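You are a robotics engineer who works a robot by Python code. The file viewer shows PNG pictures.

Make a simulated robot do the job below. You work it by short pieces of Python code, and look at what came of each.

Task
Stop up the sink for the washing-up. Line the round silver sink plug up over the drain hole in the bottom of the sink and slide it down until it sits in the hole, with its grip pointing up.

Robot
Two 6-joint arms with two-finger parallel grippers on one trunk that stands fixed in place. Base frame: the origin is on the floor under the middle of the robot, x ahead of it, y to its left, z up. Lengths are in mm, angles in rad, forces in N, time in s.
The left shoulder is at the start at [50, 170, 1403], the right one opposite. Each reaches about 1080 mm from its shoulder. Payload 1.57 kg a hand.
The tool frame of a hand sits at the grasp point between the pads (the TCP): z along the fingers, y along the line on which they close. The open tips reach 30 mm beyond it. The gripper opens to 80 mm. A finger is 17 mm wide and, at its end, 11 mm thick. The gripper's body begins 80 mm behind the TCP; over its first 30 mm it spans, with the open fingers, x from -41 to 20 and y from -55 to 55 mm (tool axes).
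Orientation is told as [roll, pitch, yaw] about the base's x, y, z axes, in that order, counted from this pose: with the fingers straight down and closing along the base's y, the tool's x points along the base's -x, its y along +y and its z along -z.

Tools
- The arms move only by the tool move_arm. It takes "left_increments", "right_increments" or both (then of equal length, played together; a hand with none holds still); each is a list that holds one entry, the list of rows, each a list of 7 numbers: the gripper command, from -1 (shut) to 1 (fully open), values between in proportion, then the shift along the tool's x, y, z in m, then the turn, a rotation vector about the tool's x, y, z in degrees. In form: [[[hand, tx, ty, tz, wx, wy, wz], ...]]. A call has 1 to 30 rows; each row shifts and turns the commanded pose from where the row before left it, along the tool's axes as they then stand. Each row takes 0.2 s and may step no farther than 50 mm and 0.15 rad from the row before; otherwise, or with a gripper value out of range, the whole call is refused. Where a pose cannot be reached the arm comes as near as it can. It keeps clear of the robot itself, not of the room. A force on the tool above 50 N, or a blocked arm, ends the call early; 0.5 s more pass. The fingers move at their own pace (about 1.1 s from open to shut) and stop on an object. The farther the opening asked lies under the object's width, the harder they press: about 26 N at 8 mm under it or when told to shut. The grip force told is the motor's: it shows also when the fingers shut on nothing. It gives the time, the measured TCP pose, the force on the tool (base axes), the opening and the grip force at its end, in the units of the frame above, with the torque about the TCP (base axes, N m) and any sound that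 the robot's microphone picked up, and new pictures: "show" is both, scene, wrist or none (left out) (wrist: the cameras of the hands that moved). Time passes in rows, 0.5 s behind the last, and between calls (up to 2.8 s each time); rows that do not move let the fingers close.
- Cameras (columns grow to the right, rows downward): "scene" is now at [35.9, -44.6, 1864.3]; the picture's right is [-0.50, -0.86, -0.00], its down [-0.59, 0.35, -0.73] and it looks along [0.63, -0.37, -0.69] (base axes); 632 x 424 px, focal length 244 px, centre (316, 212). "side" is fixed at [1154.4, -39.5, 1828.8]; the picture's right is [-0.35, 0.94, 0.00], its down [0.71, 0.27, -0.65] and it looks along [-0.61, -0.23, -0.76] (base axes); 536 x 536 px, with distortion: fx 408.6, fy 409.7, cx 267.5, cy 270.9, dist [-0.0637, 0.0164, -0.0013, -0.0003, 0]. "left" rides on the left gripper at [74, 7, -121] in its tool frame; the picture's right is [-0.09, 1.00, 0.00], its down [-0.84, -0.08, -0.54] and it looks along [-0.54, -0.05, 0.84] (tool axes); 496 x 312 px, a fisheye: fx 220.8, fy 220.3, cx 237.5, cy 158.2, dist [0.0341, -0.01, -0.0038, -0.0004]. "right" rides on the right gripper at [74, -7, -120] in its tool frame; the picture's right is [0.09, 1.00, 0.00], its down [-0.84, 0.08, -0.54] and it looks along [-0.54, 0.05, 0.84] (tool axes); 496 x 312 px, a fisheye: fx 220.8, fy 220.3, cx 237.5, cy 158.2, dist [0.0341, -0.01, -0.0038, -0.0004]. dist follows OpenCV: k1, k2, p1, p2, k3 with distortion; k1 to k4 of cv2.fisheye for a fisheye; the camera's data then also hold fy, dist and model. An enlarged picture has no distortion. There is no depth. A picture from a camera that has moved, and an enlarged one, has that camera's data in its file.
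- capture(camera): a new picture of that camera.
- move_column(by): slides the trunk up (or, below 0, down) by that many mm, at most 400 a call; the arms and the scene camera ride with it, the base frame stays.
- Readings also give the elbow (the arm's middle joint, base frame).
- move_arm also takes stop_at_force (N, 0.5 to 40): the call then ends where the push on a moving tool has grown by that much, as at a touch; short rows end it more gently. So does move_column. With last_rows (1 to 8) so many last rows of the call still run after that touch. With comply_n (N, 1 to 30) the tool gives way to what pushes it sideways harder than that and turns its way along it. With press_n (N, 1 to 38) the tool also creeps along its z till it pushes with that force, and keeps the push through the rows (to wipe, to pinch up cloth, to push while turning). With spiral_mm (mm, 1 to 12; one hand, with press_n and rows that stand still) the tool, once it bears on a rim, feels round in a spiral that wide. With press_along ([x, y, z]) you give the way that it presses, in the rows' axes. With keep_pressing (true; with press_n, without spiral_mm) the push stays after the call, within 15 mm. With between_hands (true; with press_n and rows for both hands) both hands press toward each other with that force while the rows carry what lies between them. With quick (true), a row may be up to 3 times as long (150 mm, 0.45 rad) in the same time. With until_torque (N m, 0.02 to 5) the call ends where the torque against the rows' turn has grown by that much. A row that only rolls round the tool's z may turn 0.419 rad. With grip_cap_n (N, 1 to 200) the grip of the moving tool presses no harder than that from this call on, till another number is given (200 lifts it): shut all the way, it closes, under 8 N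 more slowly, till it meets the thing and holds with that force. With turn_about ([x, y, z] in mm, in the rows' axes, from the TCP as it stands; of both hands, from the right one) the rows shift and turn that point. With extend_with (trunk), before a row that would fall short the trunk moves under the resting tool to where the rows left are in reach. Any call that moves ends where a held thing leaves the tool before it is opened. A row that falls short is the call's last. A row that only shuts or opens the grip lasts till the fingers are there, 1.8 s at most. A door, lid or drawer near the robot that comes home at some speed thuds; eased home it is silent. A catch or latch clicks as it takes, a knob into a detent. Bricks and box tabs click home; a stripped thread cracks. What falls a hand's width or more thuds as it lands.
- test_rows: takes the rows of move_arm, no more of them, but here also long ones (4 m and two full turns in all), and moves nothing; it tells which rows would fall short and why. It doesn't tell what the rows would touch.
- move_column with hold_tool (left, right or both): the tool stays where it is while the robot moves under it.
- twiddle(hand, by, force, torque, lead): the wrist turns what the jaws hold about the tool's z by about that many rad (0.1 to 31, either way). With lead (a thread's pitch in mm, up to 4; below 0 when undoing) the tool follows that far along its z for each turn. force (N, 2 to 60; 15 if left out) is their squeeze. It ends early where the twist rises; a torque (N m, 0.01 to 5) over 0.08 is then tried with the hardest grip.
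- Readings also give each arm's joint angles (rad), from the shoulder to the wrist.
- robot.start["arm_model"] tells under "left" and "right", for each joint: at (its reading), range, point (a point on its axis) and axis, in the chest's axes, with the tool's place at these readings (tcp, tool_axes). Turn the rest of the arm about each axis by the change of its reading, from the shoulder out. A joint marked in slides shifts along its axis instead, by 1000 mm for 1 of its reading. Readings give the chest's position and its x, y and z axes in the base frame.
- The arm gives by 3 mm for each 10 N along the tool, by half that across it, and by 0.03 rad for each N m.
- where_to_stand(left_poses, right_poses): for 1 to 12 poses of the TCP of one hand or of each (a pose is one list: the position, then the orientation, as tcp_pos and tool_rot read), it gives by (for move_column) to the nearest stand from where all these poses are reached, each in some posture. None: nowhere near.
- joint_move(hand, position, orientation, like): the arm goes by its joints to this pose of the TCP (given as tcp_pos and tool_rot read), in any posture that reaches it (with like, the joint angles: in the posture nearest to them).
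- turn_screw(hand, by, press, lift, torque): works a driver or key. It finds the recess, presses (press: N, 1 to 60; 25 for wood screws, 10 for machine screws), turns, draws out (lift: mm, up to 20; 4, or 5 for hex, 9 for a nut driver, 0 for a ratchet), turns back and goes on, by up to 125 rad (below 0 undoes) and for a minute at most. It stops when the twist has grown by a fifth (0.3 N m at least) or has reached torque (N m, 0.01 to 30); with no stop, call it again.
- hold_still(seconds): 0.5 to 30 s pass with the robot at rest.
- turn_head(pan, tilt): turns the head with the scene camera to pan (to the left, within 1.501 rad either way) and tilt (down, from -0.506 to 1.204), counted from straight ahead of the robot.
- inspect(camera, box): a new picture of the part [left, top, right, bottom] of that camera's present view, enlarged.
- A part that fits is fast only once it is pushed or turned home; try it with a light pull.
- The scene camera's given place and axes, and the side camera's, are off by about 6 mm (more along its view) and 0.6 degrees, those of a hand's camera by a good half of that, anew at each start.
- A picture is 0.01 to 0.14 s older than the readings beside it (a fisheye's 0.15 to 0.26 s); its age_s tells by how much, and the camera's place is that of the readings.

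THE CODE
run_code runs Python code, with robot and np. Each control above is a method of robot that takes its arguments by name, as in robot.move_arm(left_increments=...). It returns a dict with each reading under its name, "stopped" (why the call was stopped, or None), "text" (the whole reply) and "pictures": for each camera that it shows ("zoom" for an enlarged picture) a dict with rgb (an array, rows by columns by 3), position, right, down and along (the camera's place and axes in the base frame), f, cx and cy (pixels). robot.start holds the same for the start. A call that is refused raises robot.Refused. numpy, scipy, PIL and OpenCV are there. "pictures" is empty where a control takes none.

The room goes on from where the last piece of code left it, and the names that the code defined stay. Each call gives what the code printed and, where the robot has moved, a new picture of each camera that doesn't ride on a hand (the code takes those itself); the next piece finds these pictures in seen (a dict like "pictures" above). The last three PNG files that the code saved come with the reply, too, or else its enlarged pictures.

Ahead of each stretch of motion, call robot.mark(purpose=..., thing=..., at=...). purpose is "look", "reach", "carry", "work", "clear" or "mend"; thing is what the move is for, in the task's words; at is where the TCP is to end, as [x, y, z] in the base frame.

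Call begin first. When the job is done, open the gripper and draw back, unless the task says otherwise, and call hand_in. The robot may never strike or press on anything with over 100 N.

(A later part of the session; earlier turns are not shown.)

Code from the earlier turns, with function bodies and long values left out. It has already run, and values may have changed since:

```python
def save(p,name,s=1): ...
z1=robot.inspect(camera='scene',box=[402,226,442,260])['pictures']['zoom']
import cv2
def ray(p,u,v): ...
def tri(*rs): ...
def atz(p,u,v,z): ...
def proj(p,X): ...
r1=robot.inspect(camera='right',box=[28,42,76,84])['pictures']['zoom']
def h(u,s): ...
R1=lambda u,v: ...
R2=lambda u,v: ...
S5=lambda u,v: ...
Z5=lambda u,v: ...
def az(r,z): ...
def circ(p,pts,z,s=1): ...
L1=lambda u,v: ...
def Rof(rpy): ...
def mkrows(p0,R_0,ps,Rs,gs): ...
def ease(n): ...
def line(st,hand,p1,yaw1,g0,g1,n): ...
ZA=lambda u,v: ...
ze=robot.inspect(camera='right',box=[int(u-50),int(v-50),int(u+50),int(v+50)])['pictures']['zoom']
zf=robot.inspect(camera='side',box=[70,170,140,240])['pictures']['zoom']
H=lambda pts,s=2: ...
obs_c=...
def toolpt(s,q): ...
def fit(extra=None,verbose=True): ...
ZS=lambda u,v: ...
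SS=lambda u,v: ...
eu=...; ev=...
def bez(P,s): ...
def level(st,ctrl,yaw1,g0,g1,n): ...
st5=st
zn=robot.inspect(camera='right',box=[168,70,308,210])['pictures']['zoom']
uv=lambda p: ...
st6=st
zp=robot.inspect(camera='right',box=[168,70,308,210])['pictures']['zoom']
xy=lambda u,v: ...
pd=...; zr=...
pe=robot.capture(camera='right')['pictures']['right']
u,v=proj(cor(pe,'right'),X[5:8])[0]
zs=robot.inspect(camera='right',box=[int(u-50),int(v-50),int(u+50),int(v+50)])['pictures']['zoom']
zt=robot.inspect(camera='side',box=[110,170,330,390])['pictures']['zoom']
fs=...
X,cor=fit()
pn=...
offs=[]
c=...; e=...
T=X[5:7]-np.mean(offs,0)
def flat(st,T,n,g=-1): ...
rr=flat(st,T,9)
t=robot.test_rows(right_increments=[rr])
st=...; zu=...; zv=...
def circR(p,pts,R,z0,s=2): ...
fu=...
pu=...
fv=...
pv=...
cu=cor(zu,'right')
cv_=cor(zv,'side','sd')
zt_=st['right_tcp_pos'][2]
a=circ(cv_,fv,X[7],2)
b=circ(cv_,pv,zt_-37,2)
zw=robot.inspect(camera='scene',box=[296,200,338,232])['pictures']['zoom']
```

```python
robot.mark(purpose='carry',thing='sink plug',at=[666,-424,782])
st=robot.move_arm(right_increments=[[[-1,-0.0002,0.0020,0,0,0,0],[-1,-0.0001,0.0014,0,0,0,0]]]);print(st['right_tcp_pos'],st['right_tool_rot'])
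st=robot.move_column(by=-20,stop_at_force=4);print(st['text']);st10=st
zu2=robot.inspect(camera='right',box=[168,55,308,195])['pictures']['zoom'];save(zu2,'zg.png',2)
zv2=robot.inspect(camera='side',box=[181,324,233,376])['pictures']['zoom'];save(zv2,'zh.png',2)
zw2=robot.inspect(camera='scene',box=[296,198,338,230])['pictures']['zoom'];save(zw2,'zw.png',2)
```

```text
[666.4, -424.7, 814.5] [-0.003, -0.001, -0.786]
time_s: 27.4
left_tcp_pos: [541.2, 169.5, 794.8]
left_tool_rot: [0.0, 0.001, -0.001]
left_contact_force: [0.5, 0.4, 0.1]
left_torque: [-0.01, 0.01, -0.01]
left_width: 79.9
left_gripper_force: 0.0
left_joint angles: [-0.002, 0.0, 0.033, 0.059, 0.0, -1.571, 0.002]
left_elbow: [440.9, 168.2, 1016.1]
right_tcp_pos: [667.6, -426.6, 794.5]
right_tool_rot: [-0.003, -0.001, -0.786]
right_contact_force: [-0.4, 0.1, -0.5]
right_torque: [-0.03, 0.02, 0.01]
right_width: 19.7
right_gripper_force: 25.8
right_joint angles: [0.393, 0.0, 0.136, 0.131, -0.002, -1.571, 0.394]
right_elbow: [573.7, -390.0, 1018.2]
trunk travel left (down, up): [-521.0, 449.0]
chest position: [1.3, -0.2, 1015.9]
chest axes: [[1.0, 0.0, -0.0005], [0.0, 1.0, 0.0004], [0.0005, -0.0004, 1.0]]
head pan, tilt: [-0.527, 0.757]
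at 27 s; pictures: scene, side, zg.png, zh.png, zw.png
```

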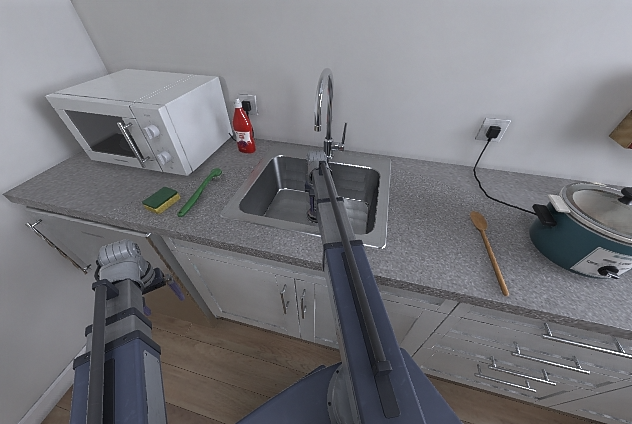

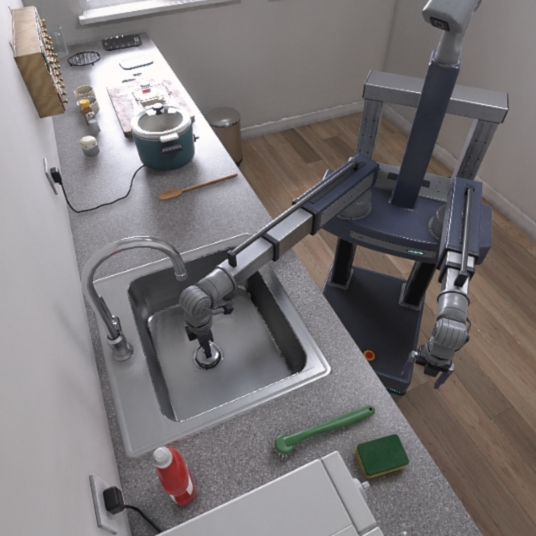

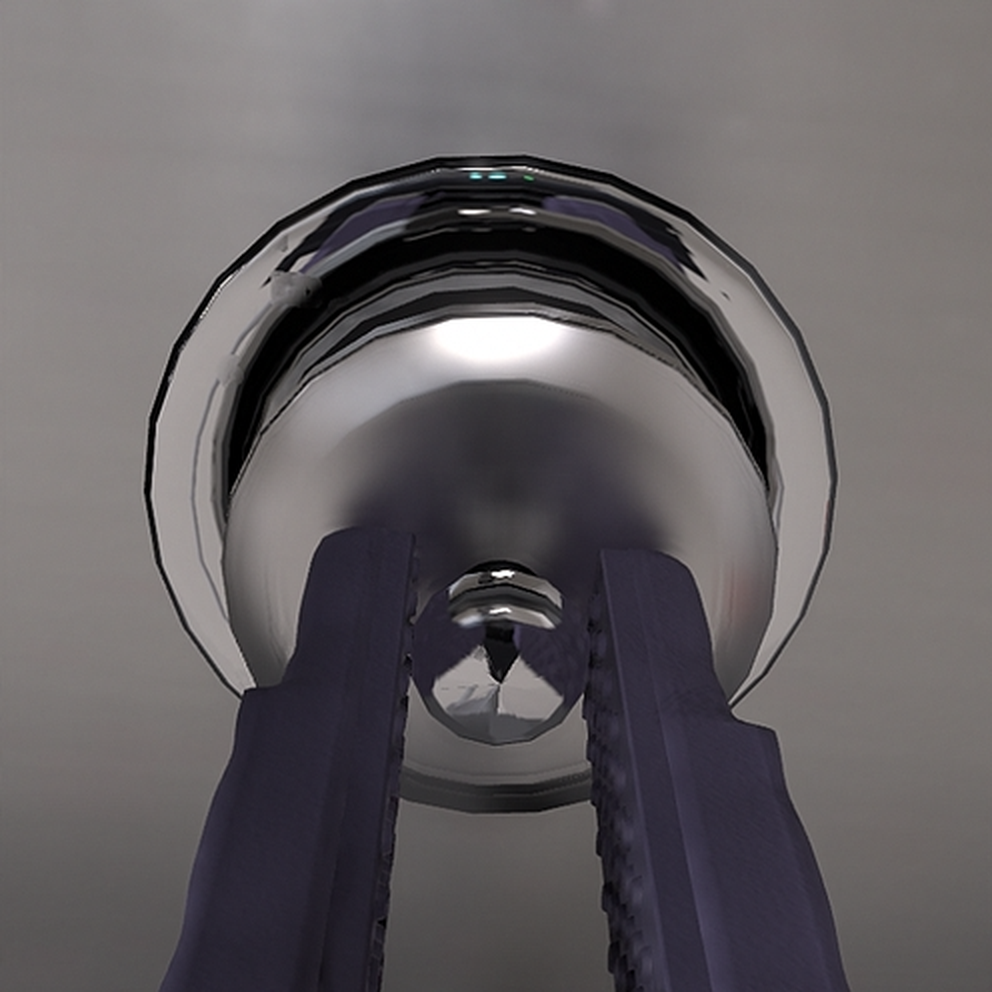

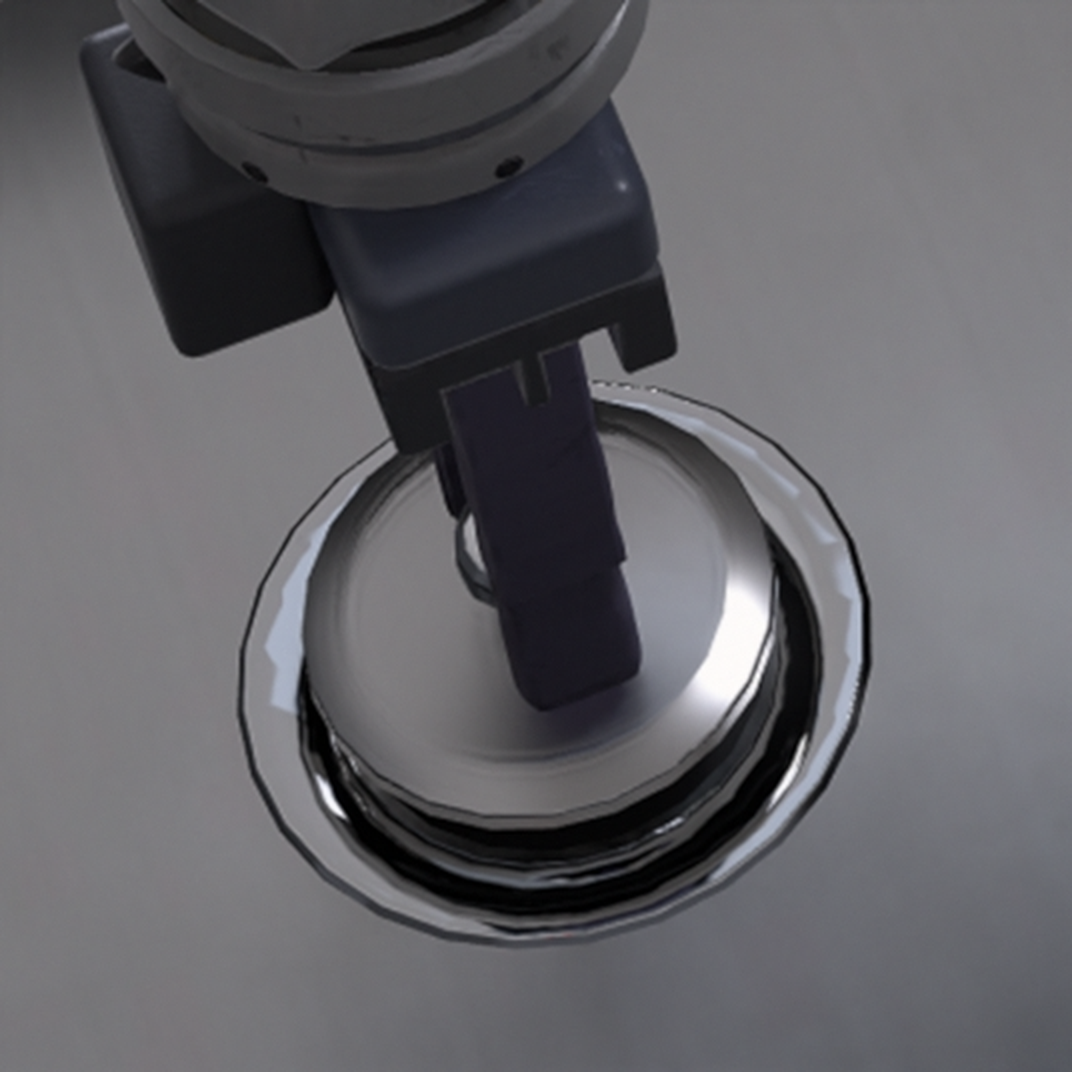

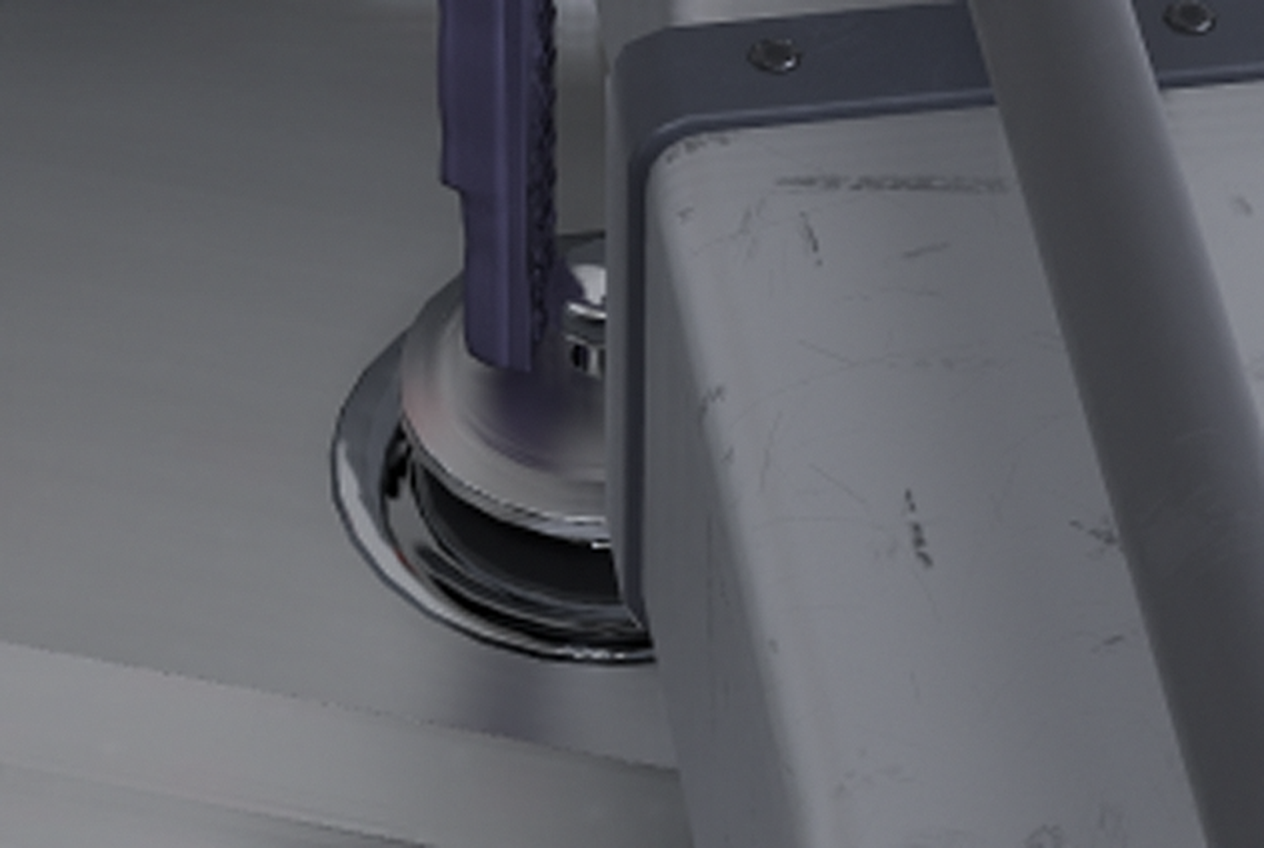

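```python
fu2=[(143,492),(149,416),(175,342),(219,275),(279,217),(353,177),(437,156),(524,154),(607,170),(682,205),(746,257),(796,323),(827,397),(839,474),(832,552),(808,620),(768,676),(159,567),(194,636)]
pu2=[(223,556),(233,496),(262,437),(309,380),(369,342),(447,320),(532,317),(611,333),(680,370),(731,423),(765,490),(777,557),(757,660),(231,628),(500,812),(410,802),(585,801)]
pv2=[(302,640),(310,580),(343,512),(400,455),(635,408),(695,432),(743,480),(770,545),(775,612),(752,680),(700,755),(600,805),(510,816),(420,797),(345,748),(312,700)]
cu=cor(zu2,'right');cv_=cor(zv2,'side','sd')
a=circR(cu,fu2,X[8],X[7]);b=circR(cu,pu2,X[3],757);print('handR',a,b,a[0]-b[0],uv(a[0]-b[0]));dd=a[0]-b[0]
for dz in (15,16,17,18,19):
    print(dz,uv(circ(cu,fu2,X[7],2)[0]-circ(cu,pu2,X[7]+dz,2)[0]),uv(circ(cv_,fv,X[7],2)[0]-circ(cv_,pv2,X[7]+dz,2)[0]))
if np.linalg.norm(dd[:2])<1.2:
    robot.mark(purpose='carry',thing='sink plug',at=[667,-426,780])
    st=robot.move_column(by=-22,stop_at_force=3);print(st['text']);st11=st
    zu3=robot.inspect(camera='right',box=[168,55,308,195])['pictures']['zoom'];save(zu3,'zg.png',2)
    zv3=robot.inspect(camera='side',box=[181,324,233,376])['pictures']['zoom'];save(zv3,'zh.png',2)
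    zw3=robot.inspect(camera='scene',box=[296,198,338,230])['pictures']['zoom'];save(zw3,'zw.png',2)
```

```text
handR (array([ 666.094, -426.629,  737.991]), np.float64(0.6246797174021239)) (array([ 667.356, -426.414,  757.07 ]), np.float64(0.3184362564343104)) [ -1.262  -0.215 -19.079] [-1.046 -0.738]
15 [-1.227 -2.628] [ 0.372 -0.162]
16 [-1.175 -2.128] [-0.204 -0.226]
17 [-1.124 -1.628] [-0.78 -0.29]
18 [-1.072 -1.129] [-1.356 -0.354]
19 [-1.021 -0.629] [-1.933 -0.417]
at 27 s; pictures: none, as the robot has not moved
```

```python
robot.mark(purpose='carry',thing='sink plug',at=[667,-426,780])
st=robot.move_column(by=-22,stop_at_force=3);print(st['text']);st11=st
zu3=robot.inspect(camera='right',box=[158,50,318,210])['pictures']['zoom'];save(zu3,'zg.png',2)
zv3=robot.inspect(camera='side',box=[181,324,233,376])['pictures']['zoom'];save(zv3,'zh.png',2)
zw3=robot.inspect(camera='scene',box=[296,198,338,230])['pictures']['zoom'];save(zw3,'zw.png',2)
```

```text
time_s: 29.1
left_tcp_pos: [541.7, 169.8, 780.8]
left_tool_rot: [0.0, 0.001, -0.001]
left_contact_force: [0.1, 0.9, -0.2]
left_torque: [0.0, -0.01, -0.04]
left_width: 79.9
left_gripper_force: 0.0
left_joint angles: [0.0, 0.0, 0.033, 0.059, 0.0, -1.571, 0.002]
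left_elbow: [442.9, 172.7, 1002.7]
right_tcp_pos: [666.5, -425.2, 779.5]
right_tool_rot: [-0.003, -0.001, -0.786]
right_contact_force: [0.7, 0.4, -0.2]
right_torque: [0.03, 0.03, -0.03]
right_width: 19.7
right_gripper_force: 25.4
right_joint angles: [0.393, 0.0, 0.136, 0.131, -0.002, -1.571, 0.394]
right_elbow: [572.2, -386.1, 1001.8]
trunk travel left (down, up): [-506.0, 464.0]
chest position: [0.5, -1.1, 1000.7]
chest axes: [[1.0, 0.0, -0.0005], [0.0, 1.0, 0.0004], [0.0005, -0.0004, 1.0]]
head pan, tilt: [-0.527, 0.757]
stopped: the force on the tool changed by as much as was asked; the commanded pose is now the measured one
at 29 s; pictures: scene, side, zg.png, zh.png, zw.png
```

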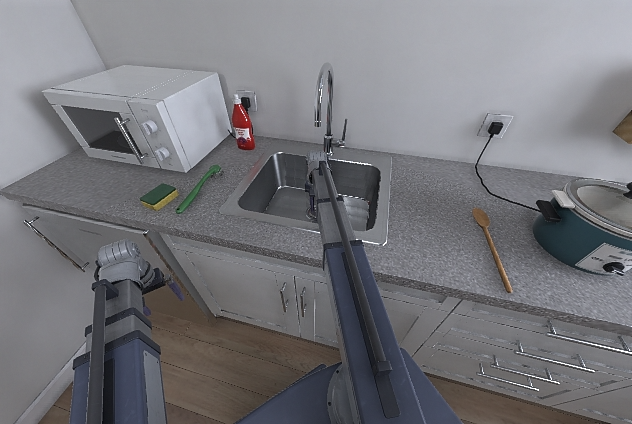

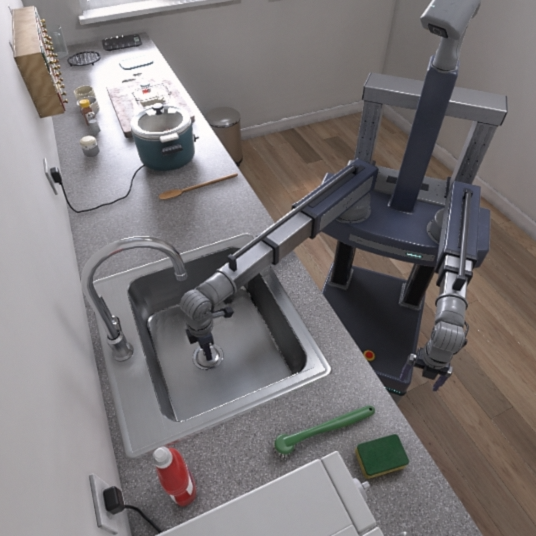

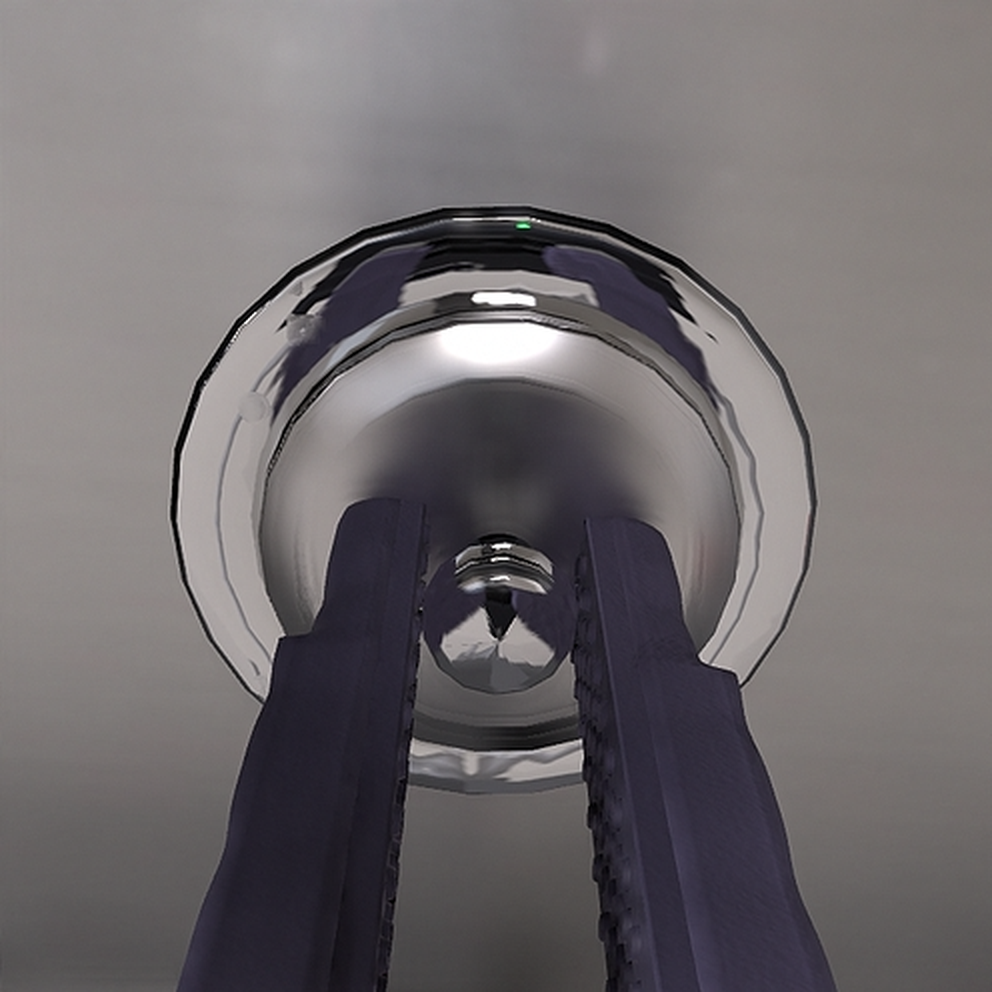

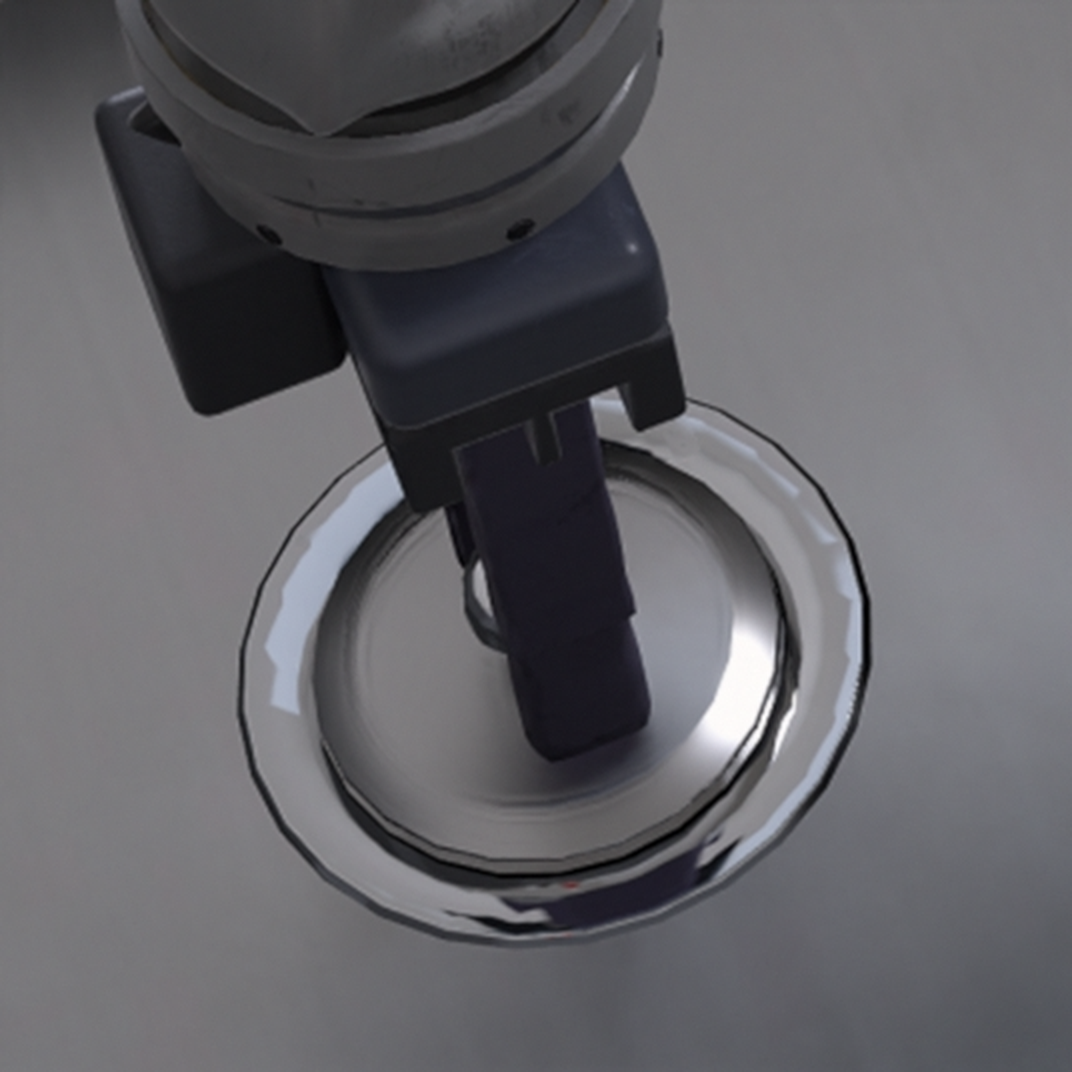

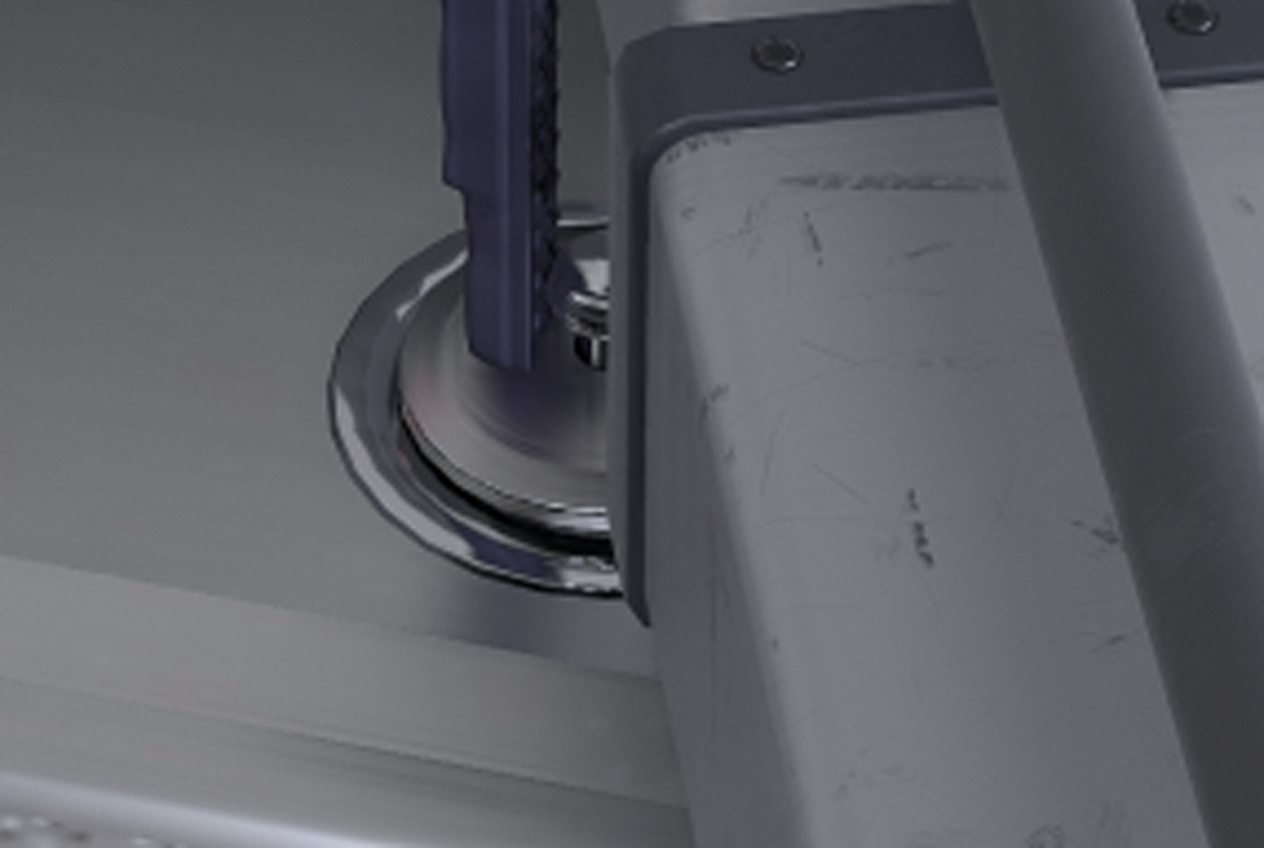

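```python
fu3=[(169,520),(173,450),(196,381),(236,319),(293,266),(363,228),(442,208),(524,206),(602,222),(674,255),(734,304),(779,365),(807,433),(818,503),(811,573),(786,637),(748,690),(185,588),(219,650),(500,795)]
pu3=[(260,532),(268,478),(293,427),(333,378),(385,342),(453,323),(530,320),(597,335),(657,367),(702,415),(731,472),(742,533),(725,622),(267,595),(500,751),(420,742),(575,741)]
pv3=[(313,688),(321,630),(354,562),(410,506),(645,457),(705,481),(752,529),(779,593),(783,660),(760,728),(708,800),(610,850),(520,861),(430,843),(356,795),(323,748)]
cu=cor(zu3,'right');cv_=cor(zv3,'side','sd')
a=circR(cu,fu3,X[8],X[7]);b=circR(cu,pu3,X[3],745);print('handR',a,b,a[0]-b[0],uv(a[0]-b[0]))
for dz in (3,4,5,6,7):
    print(dz,uv(circ(cu,fu3,X[7],2)[0]-circ(cu,pu3,X[7]+dz,2)[0]),uv(circ(cv_,fv,X[7],2)[0]-circ(cv_,pv3,X[7]+dz,2)[0]))
# counter height by texture match between views
def patch(p,c,z,r=14):
    g=np.arange(-r,r,.4);xx,yy=np.meshgrid(g,g);q=proj(p,np.c_[xx.ravel()+c[0],yy.ravel()+c[1],np.full(xx.size,z)]).astype(np.float32).reshape(*xx.shape,2)
    im=cv2.remap(np.asarray(p['rgb']).mean(2).astype(np.float32),q[...,0],q[...,1],cv2.INTER_LINEAR)
    return cv2.GaussianBlur(im,(0,0),1.2)-cv2.GaussianBlur(im,(0,0),8)
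A=cor(ze,'right','r2')
for nm,B in(('side',cor(zf,'side','sd')),('r0',cor(r1,'right','r0')),('scene',cor(z1,'scene','s0'))):
    c=X[:2]-ev[:2]*42-eu[:2]*35
    best=[]
    for z in np.arange(898,914,.5):
        m=cv2.matchTemplate(patch(B,c,z,13.2),patch(A,c,z,12),cv2.TM_CCOEFF_NORMED);best.append((float(m[m.shape[0]//2,m.shape[1]//2]),z))
    print(nm,max(best),'plug rim',X[2])
```

```text
handR (array([ 666.05 , -428.276,  741.585]), np.float64(0.6777462829321337)) (array([ 666.865, -427.774,  745.806]), np.float64(0.40739999761058243)) [-0.816 -0.502 -4.222] [-0.932 -0.22 ]
3 [-1.004 -0.856] [-0.57  -0.528]
4 [-0.951 -0.349] [-1.139 -0.591]
5 [-0.899  0.158] [-1.708 -0.653]
6 [-0.847  0.665] [-2.277 -0.716]
7 [-0.795  1.172] [-2.846 -0.779]
side (0.3540093004703522, np.float64(909.0)) plug rim 913.3533650256654
r0 (0.47465673089027405, np.float64(909.0)) plug rim 913.3533650256654
scene (0.479386568069458, np.float64(909.0)) plug rim 913.3533650256654
at 29 s; pictures: none, as the robot has not moved
```

```python
robot.mark(purpose='work',thing='sink plug',at=[667,-426,778])
st=robot.move_column(by=-4,stop_at_force=10);print(st['text']);st12=st
zu4=robot.inspect(camera='right',box=[158,50,318,210])['pictures']['zoom'];save(zu4,'zg.png',2)
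zv4=robot.inspect(camera='side',box=[181,324,233,376])['pictures']['zoom'];save(zv4,'zh.png',2)
zw4=robot.inspect(camera='scene',box=[296,198,338,230])['pictures']['zoom'];save(zw4,'zw.png',2)
```

```text
time_s: 30.2
left_tcp_pos: [541.6, 168.4, 778.8]
left_tool_rot: [0.0, 0.001, -0.001]
left_contact_force: [0.2, 0.0, -0.1]
left_torque: [0.0, 0.01, -0.02]
left_width: 79.9
left_gripper_force: 0.1
left_joint angles: [-0.002, 0.0, 0.033, 0.059, 0.0, -1.571, 0.002]
left_elbow: [439.3, 170.4, 998.9]
right_tcp_pos: [666.9, -426.1, 778.3]
right_tool_rot: [-0.003, -0.003, -0.786]
right_contact_force: [-0.6, -1.4, -1.2]
right_torque: [-0.01, -0.03, 0.01]
right_width: 19.7
right_gripper_force: 25.9
right_joint angles: [0.393, 0.0, 0.136, 0.131, -0.002, -1.569, 0.393]
right_elbow: [575.5, -385.7, 996.6]
trunk travel left (down, up): [-505.0, 465.0]
chest position: [1.7, -1.0, 998.2]
chest axes: [[1.0, 0.0, -0.0004], [0.0, 1.0, 0.0004], [0.0004, -0.0004, 1.0]]
head pan, tilt: [-0.527, 0.757]
stopped: the force on the tool changed by as much as was asked; the commanded pose is now the measured one
at 30 s; pictures: scene, side, zg.png, zh.png, zw.png
```

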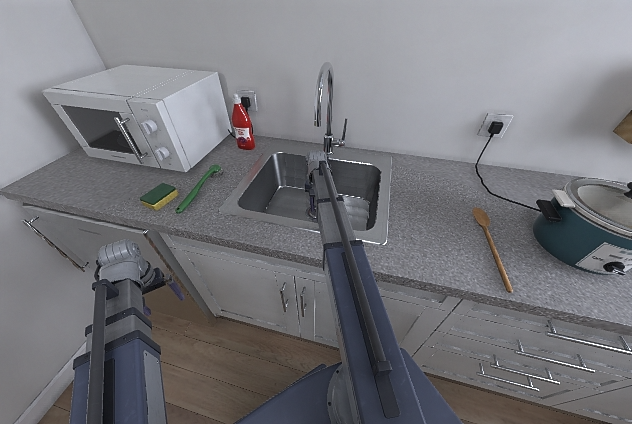

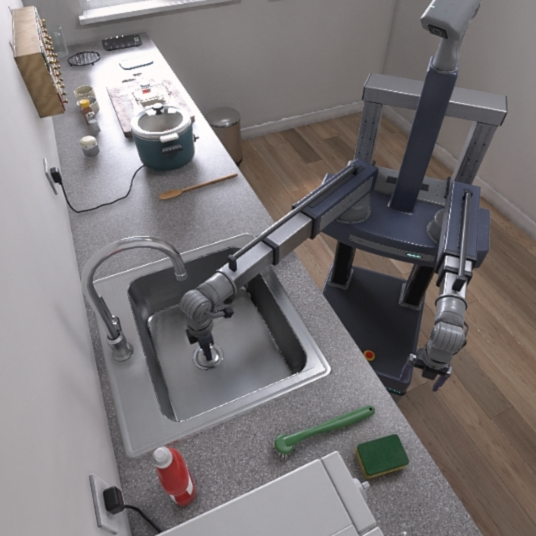

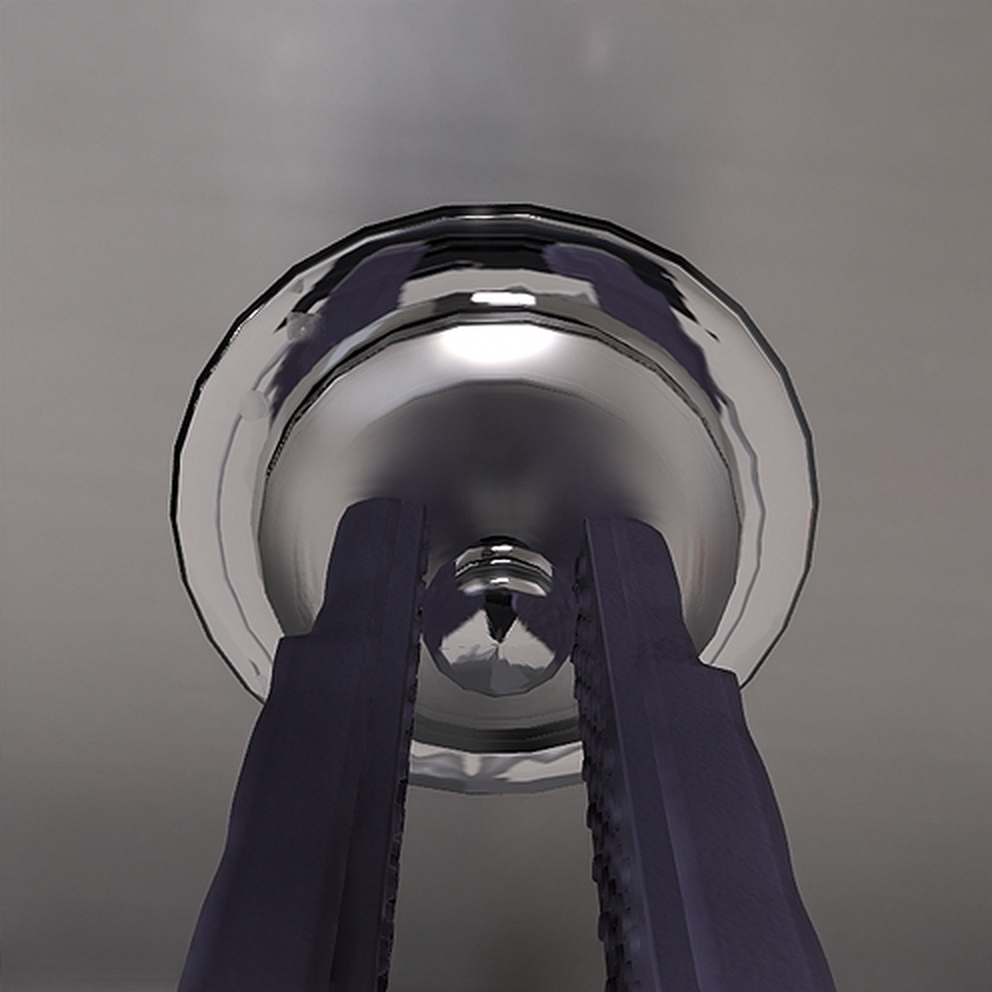

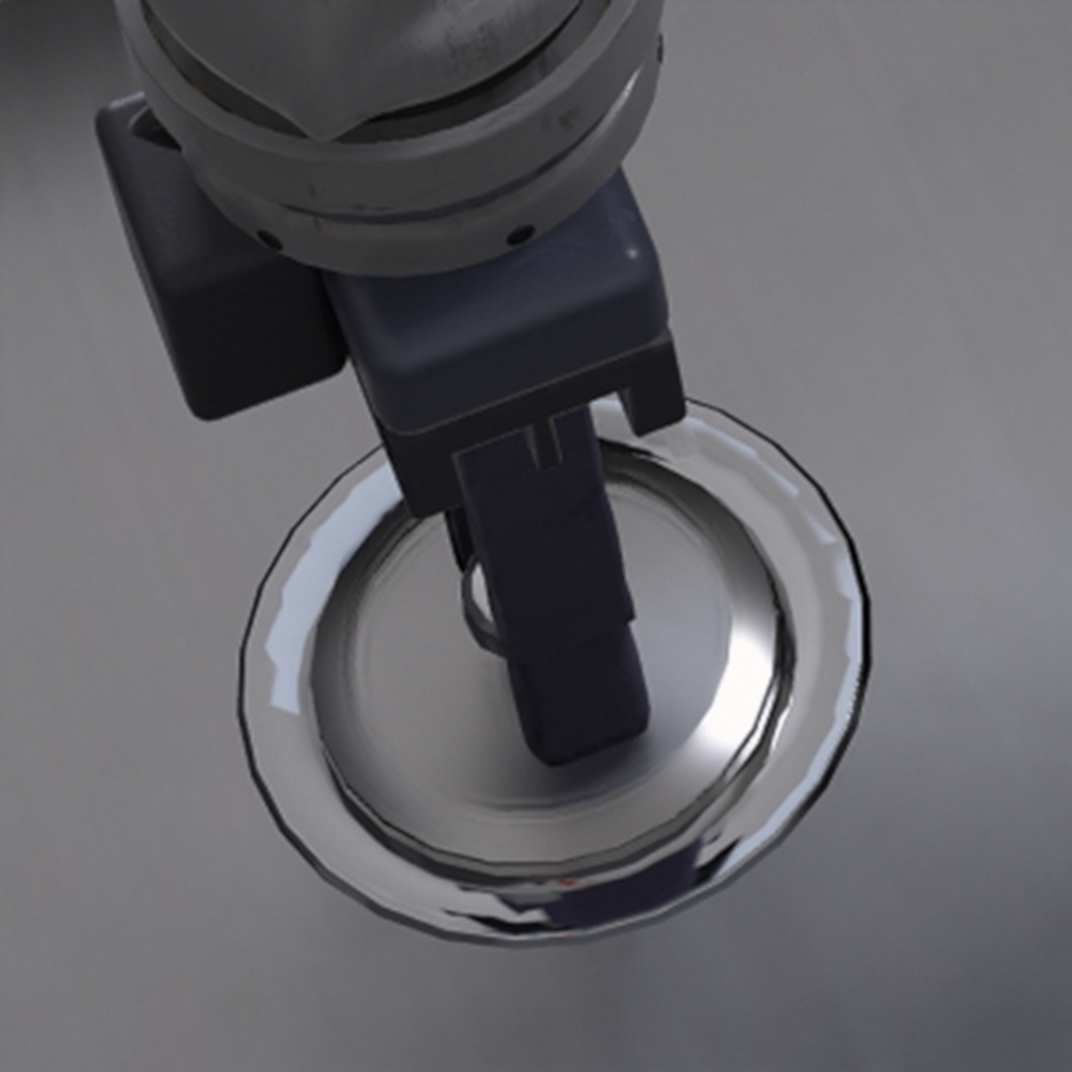

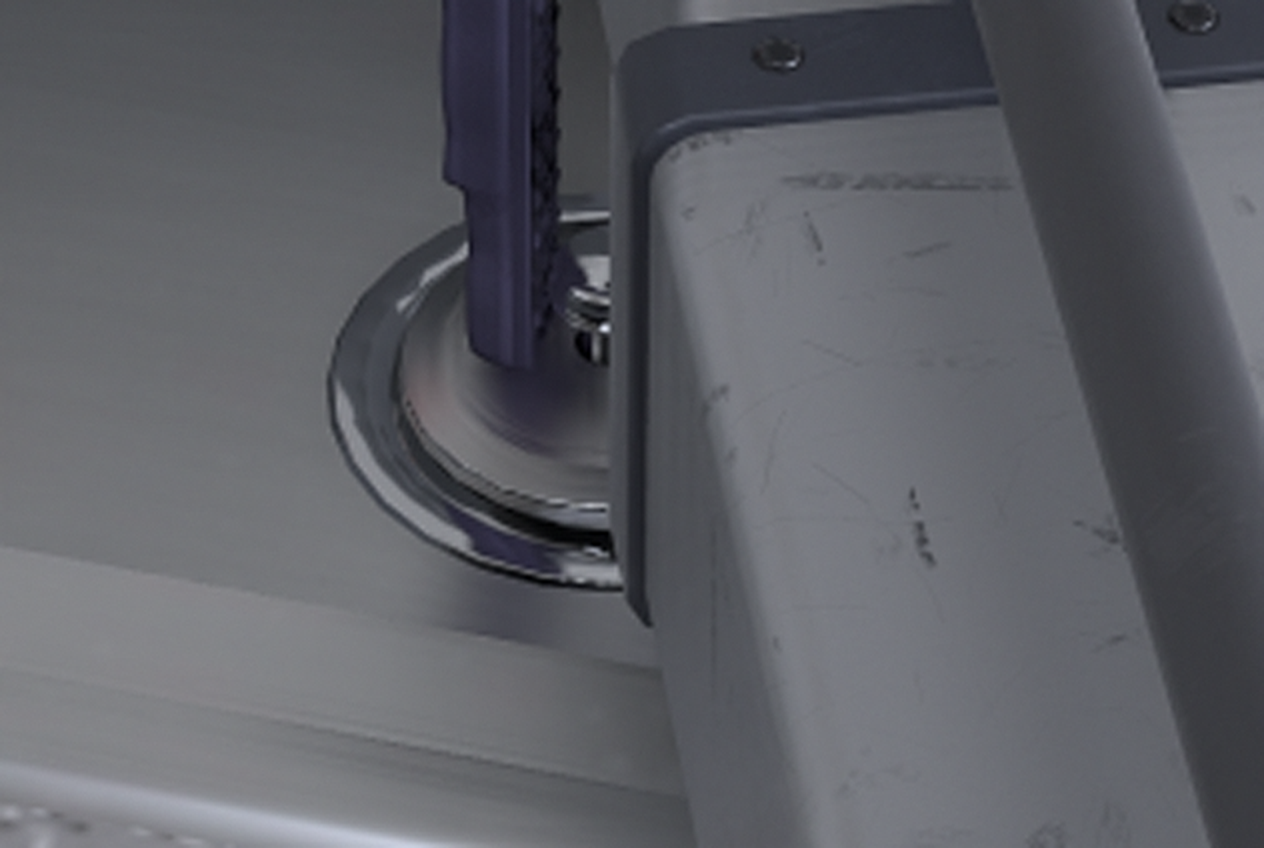

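```python
D=xy(45,750)
robot.mark(purpose='clear',thing='sink plug',at=[float(D[0]),float(D[1]),1015])
st=robot.move_arm(right_increments=[[[0.15,0,0,0,0,0,0]]]);print(st['right_width'],st['right_tcp_pos'],st['stopped'])
if st['right_width']>38:
    st=robot.move_column(by=36);print(st['text'])
zu5=robot.inspect(camera='right',box=[178,55,298,175])['pictures']['zoom'];save(zu5,'zg.png',2)
zv5=robot.inspect(camera='side',box=[181,324,233,376])['pictures']['zoom'];save(zv5,'zh.png',2)
```

```text
45.5 [666.4, -425.9, 778.5] None
time_s: 32.3
left_tcp_pos: [541.5, 169.5, 814.2]
left_tool_rot: [0.0, 0.001, -0.001]
left_contact_force: [-0.6, 0.2, -0.1]
left_torque: [0.01, 0.0, -0.01]
left_width: 79.9
left_gripper_force: 0.0
left_joint angles: [-0.002, 0.0, 0.033, 0.058, 0.0, -1.571, 0.002]
left_elbow: [437.4, 168.6, 1036.9]
right_tcp_pos: [665.7, -427.2, 815.6]
right_tool_rot: [-0.003, -0.001, -0.786]
right_contact_force: [-0.7, -0.3, -0.1]
right_torque: [-0.01, 0.0, 0.0]
right_width: 45.5
right_gripper_force: 0.1
right_joint angles: [0.393, 0.0, 0.136, 0.131, -0.002, -1.571, 0.393]
right_elbow: [574.2, -383.9, 1036.5]
trunk travel left (down, up): [-541.0, 429.0]
chest position: [-0.8, -1.3, 1035.3]
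chest axes: [[1.0, 0.0, -0.0005], [0.0, 1.0, 0.0004], [0.0005, -0.0004, 1.0]]
head pan, tilt: [-0.527, 0.757]
at 32 s; pictures: scene, side, zg.png, zh.png
```

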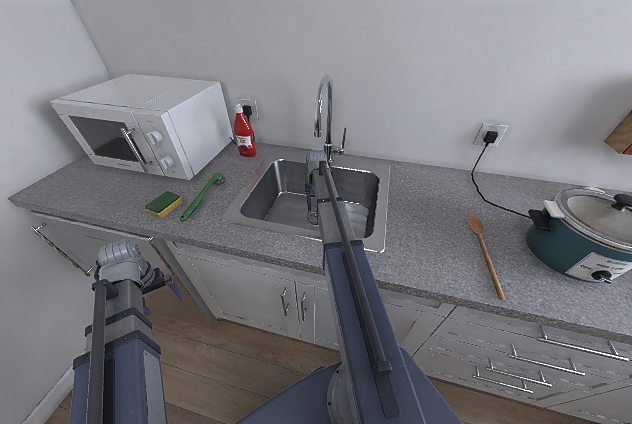

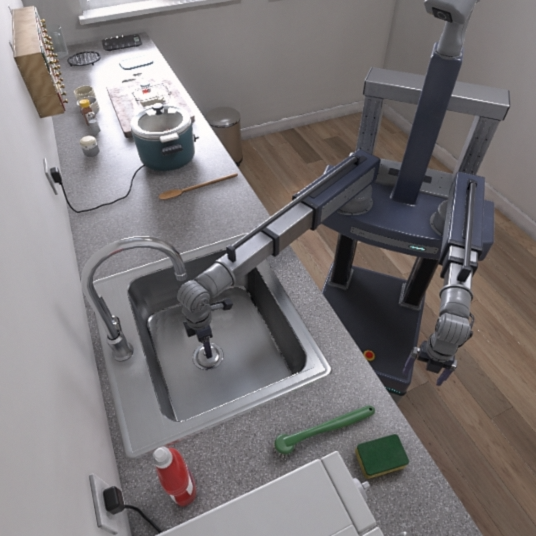

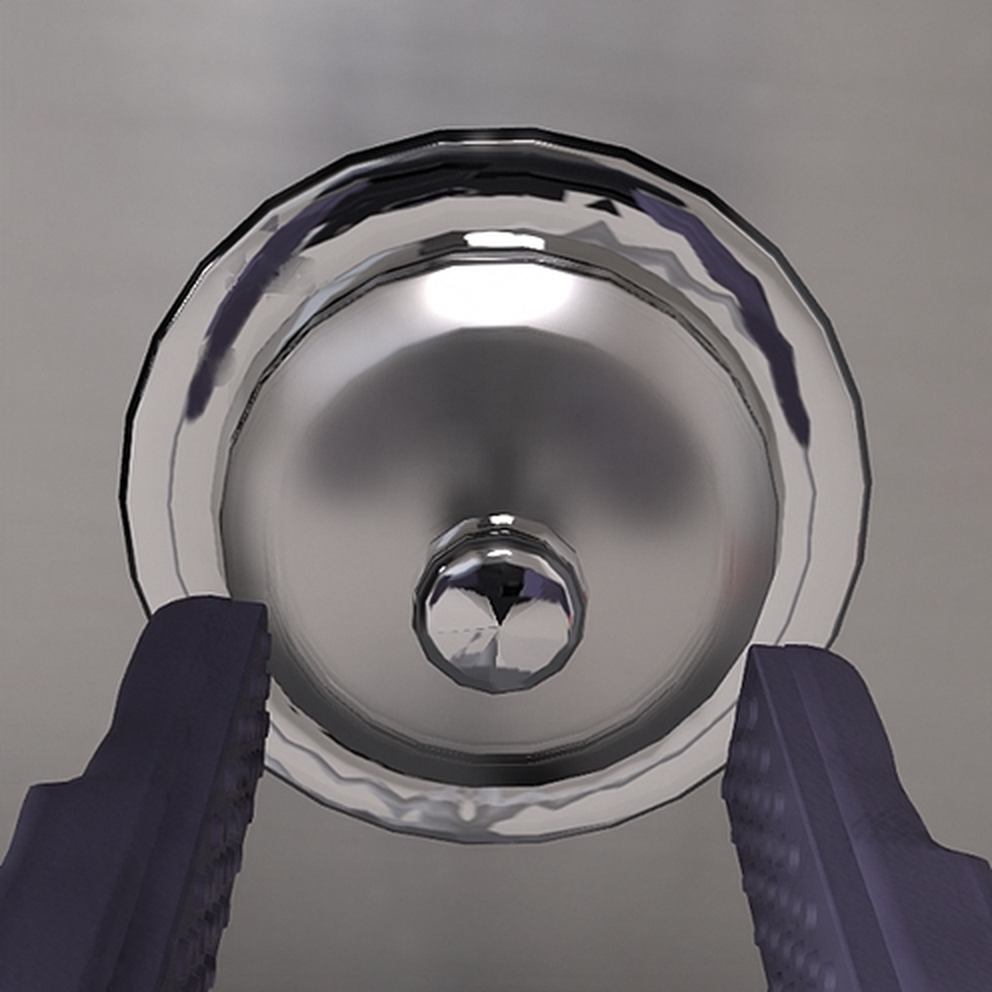

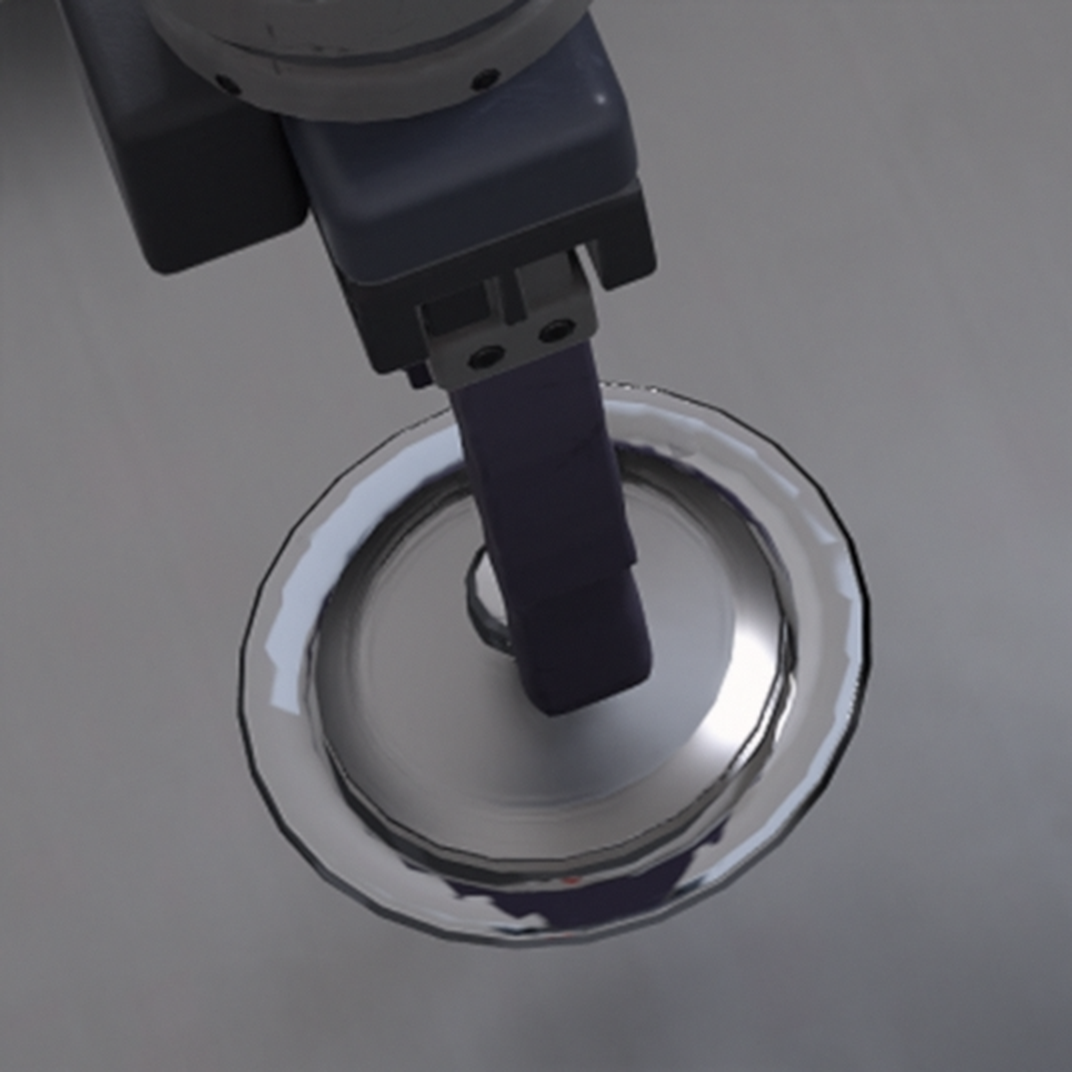

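```python
D=xy(45,735)
robot.mark(purpose='clear',thing='sink plug',at=[float(D[0]),float(D[1]),1015])
rr=flat(st,D,8)
for r,s in zip(rr,ease(8)): r[0]=float(min(1,0.15+0.85*s))
t=robot.test_rows(right_increments=[rr]);print(t['text'])
st=robot.move_arm(right_increments=[rr]);q=uv(st['right_tcp_pos']);print(q,st['stopped'])
if abs(q[0]-45)<15 and abs(q[1]-735)<20 and not st['stopped']:
    st=robot.move_column(by=200);print(st['text'])
zv6=robot.inspect(camera='side',box=[181,324,233,376])['pictures']['zoom'];save(zv6,'zh.png',2)
pf=robot.capture(camera='right')['pictures']['right'];u,v=proj(cor(pf,'right'),X[5:8])[0]
zu6=robot.inspect(camera='right',box=[int(u-32),int(v-32),int(u+32),int(v+32)])['pictures']['zoom'];save(zu6,'zg.png',2)
ps_=robot.capture(camera='scene')['pictures']['scene'];u,v=proj(cor(ps_,'scene'),X[5:8])[0]
zw6=robot.inspect(camera='scene',box=[int(u-20),int(v-15),int(u+20),int(v+15)])['pictures']['zoom'];save(zw6,'zw.png',2)
for p,c,g in((zv6,'side','sd'),(zu6,'right',None),(zw6,'scene',None)): print('knob expected at',(proj(cor(p,c,g),X[5:8]+[0,0,4+X[4]])+.5)*2)
```

```text
every row is in reach
[ 46.137 733.48 ] None
time_s: 36.7
left_tcp_pos: [541.7, 169.7, 1015.7]
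left_tool_rot: [0.0, 0.0, -0.001]
left_contact_force: [0.3, 1.0, 0.5]
left_torque: [-0.01, 0.02, -0.01]
left_width: 79.9
left_gripper_force: 0.0
left_joint angles: [0.0, 0.0, 0.033, 0.059, 0.0, -1.571, 0.002]
left_elbow: [443.0, 171.0, 1236.5]
right_tcp_pos: [551.1, -487.9, 1015.2]
right_tool_rot: [-0.003, -0.003, -0.786]
right_contact_force: [0.0, -0.2, 0.3]
right_torque: [0.02, 0.02, 0.01]
right_width: 78.6
right_gripper_force: 0.0
right_joint angles: [0.564, 0.0, 0.099, 0.094, -0.003, -1.569, 0.223]
right_elbow: [468.3, -433.4, 1235.9]
trunk travel left (down, up): [-741.0, 229.0]
chest position: [-0.0, -0.7, 1234.4]
chest axes: [[1.0, 0.0, -0.0002], [0.0, 1.0, 0.0004], [0.0002, -0.0004, 1.0]]
head pan, tilt: [-0.527, 0.757]
knob expected at [[532.034 571.802]]
knob expected at [[514.805 609.275]]
knob expected at [[639.653 349.228]]
at 37 s; pictures: scene, side, zh.png, zg.png, zw.png
```

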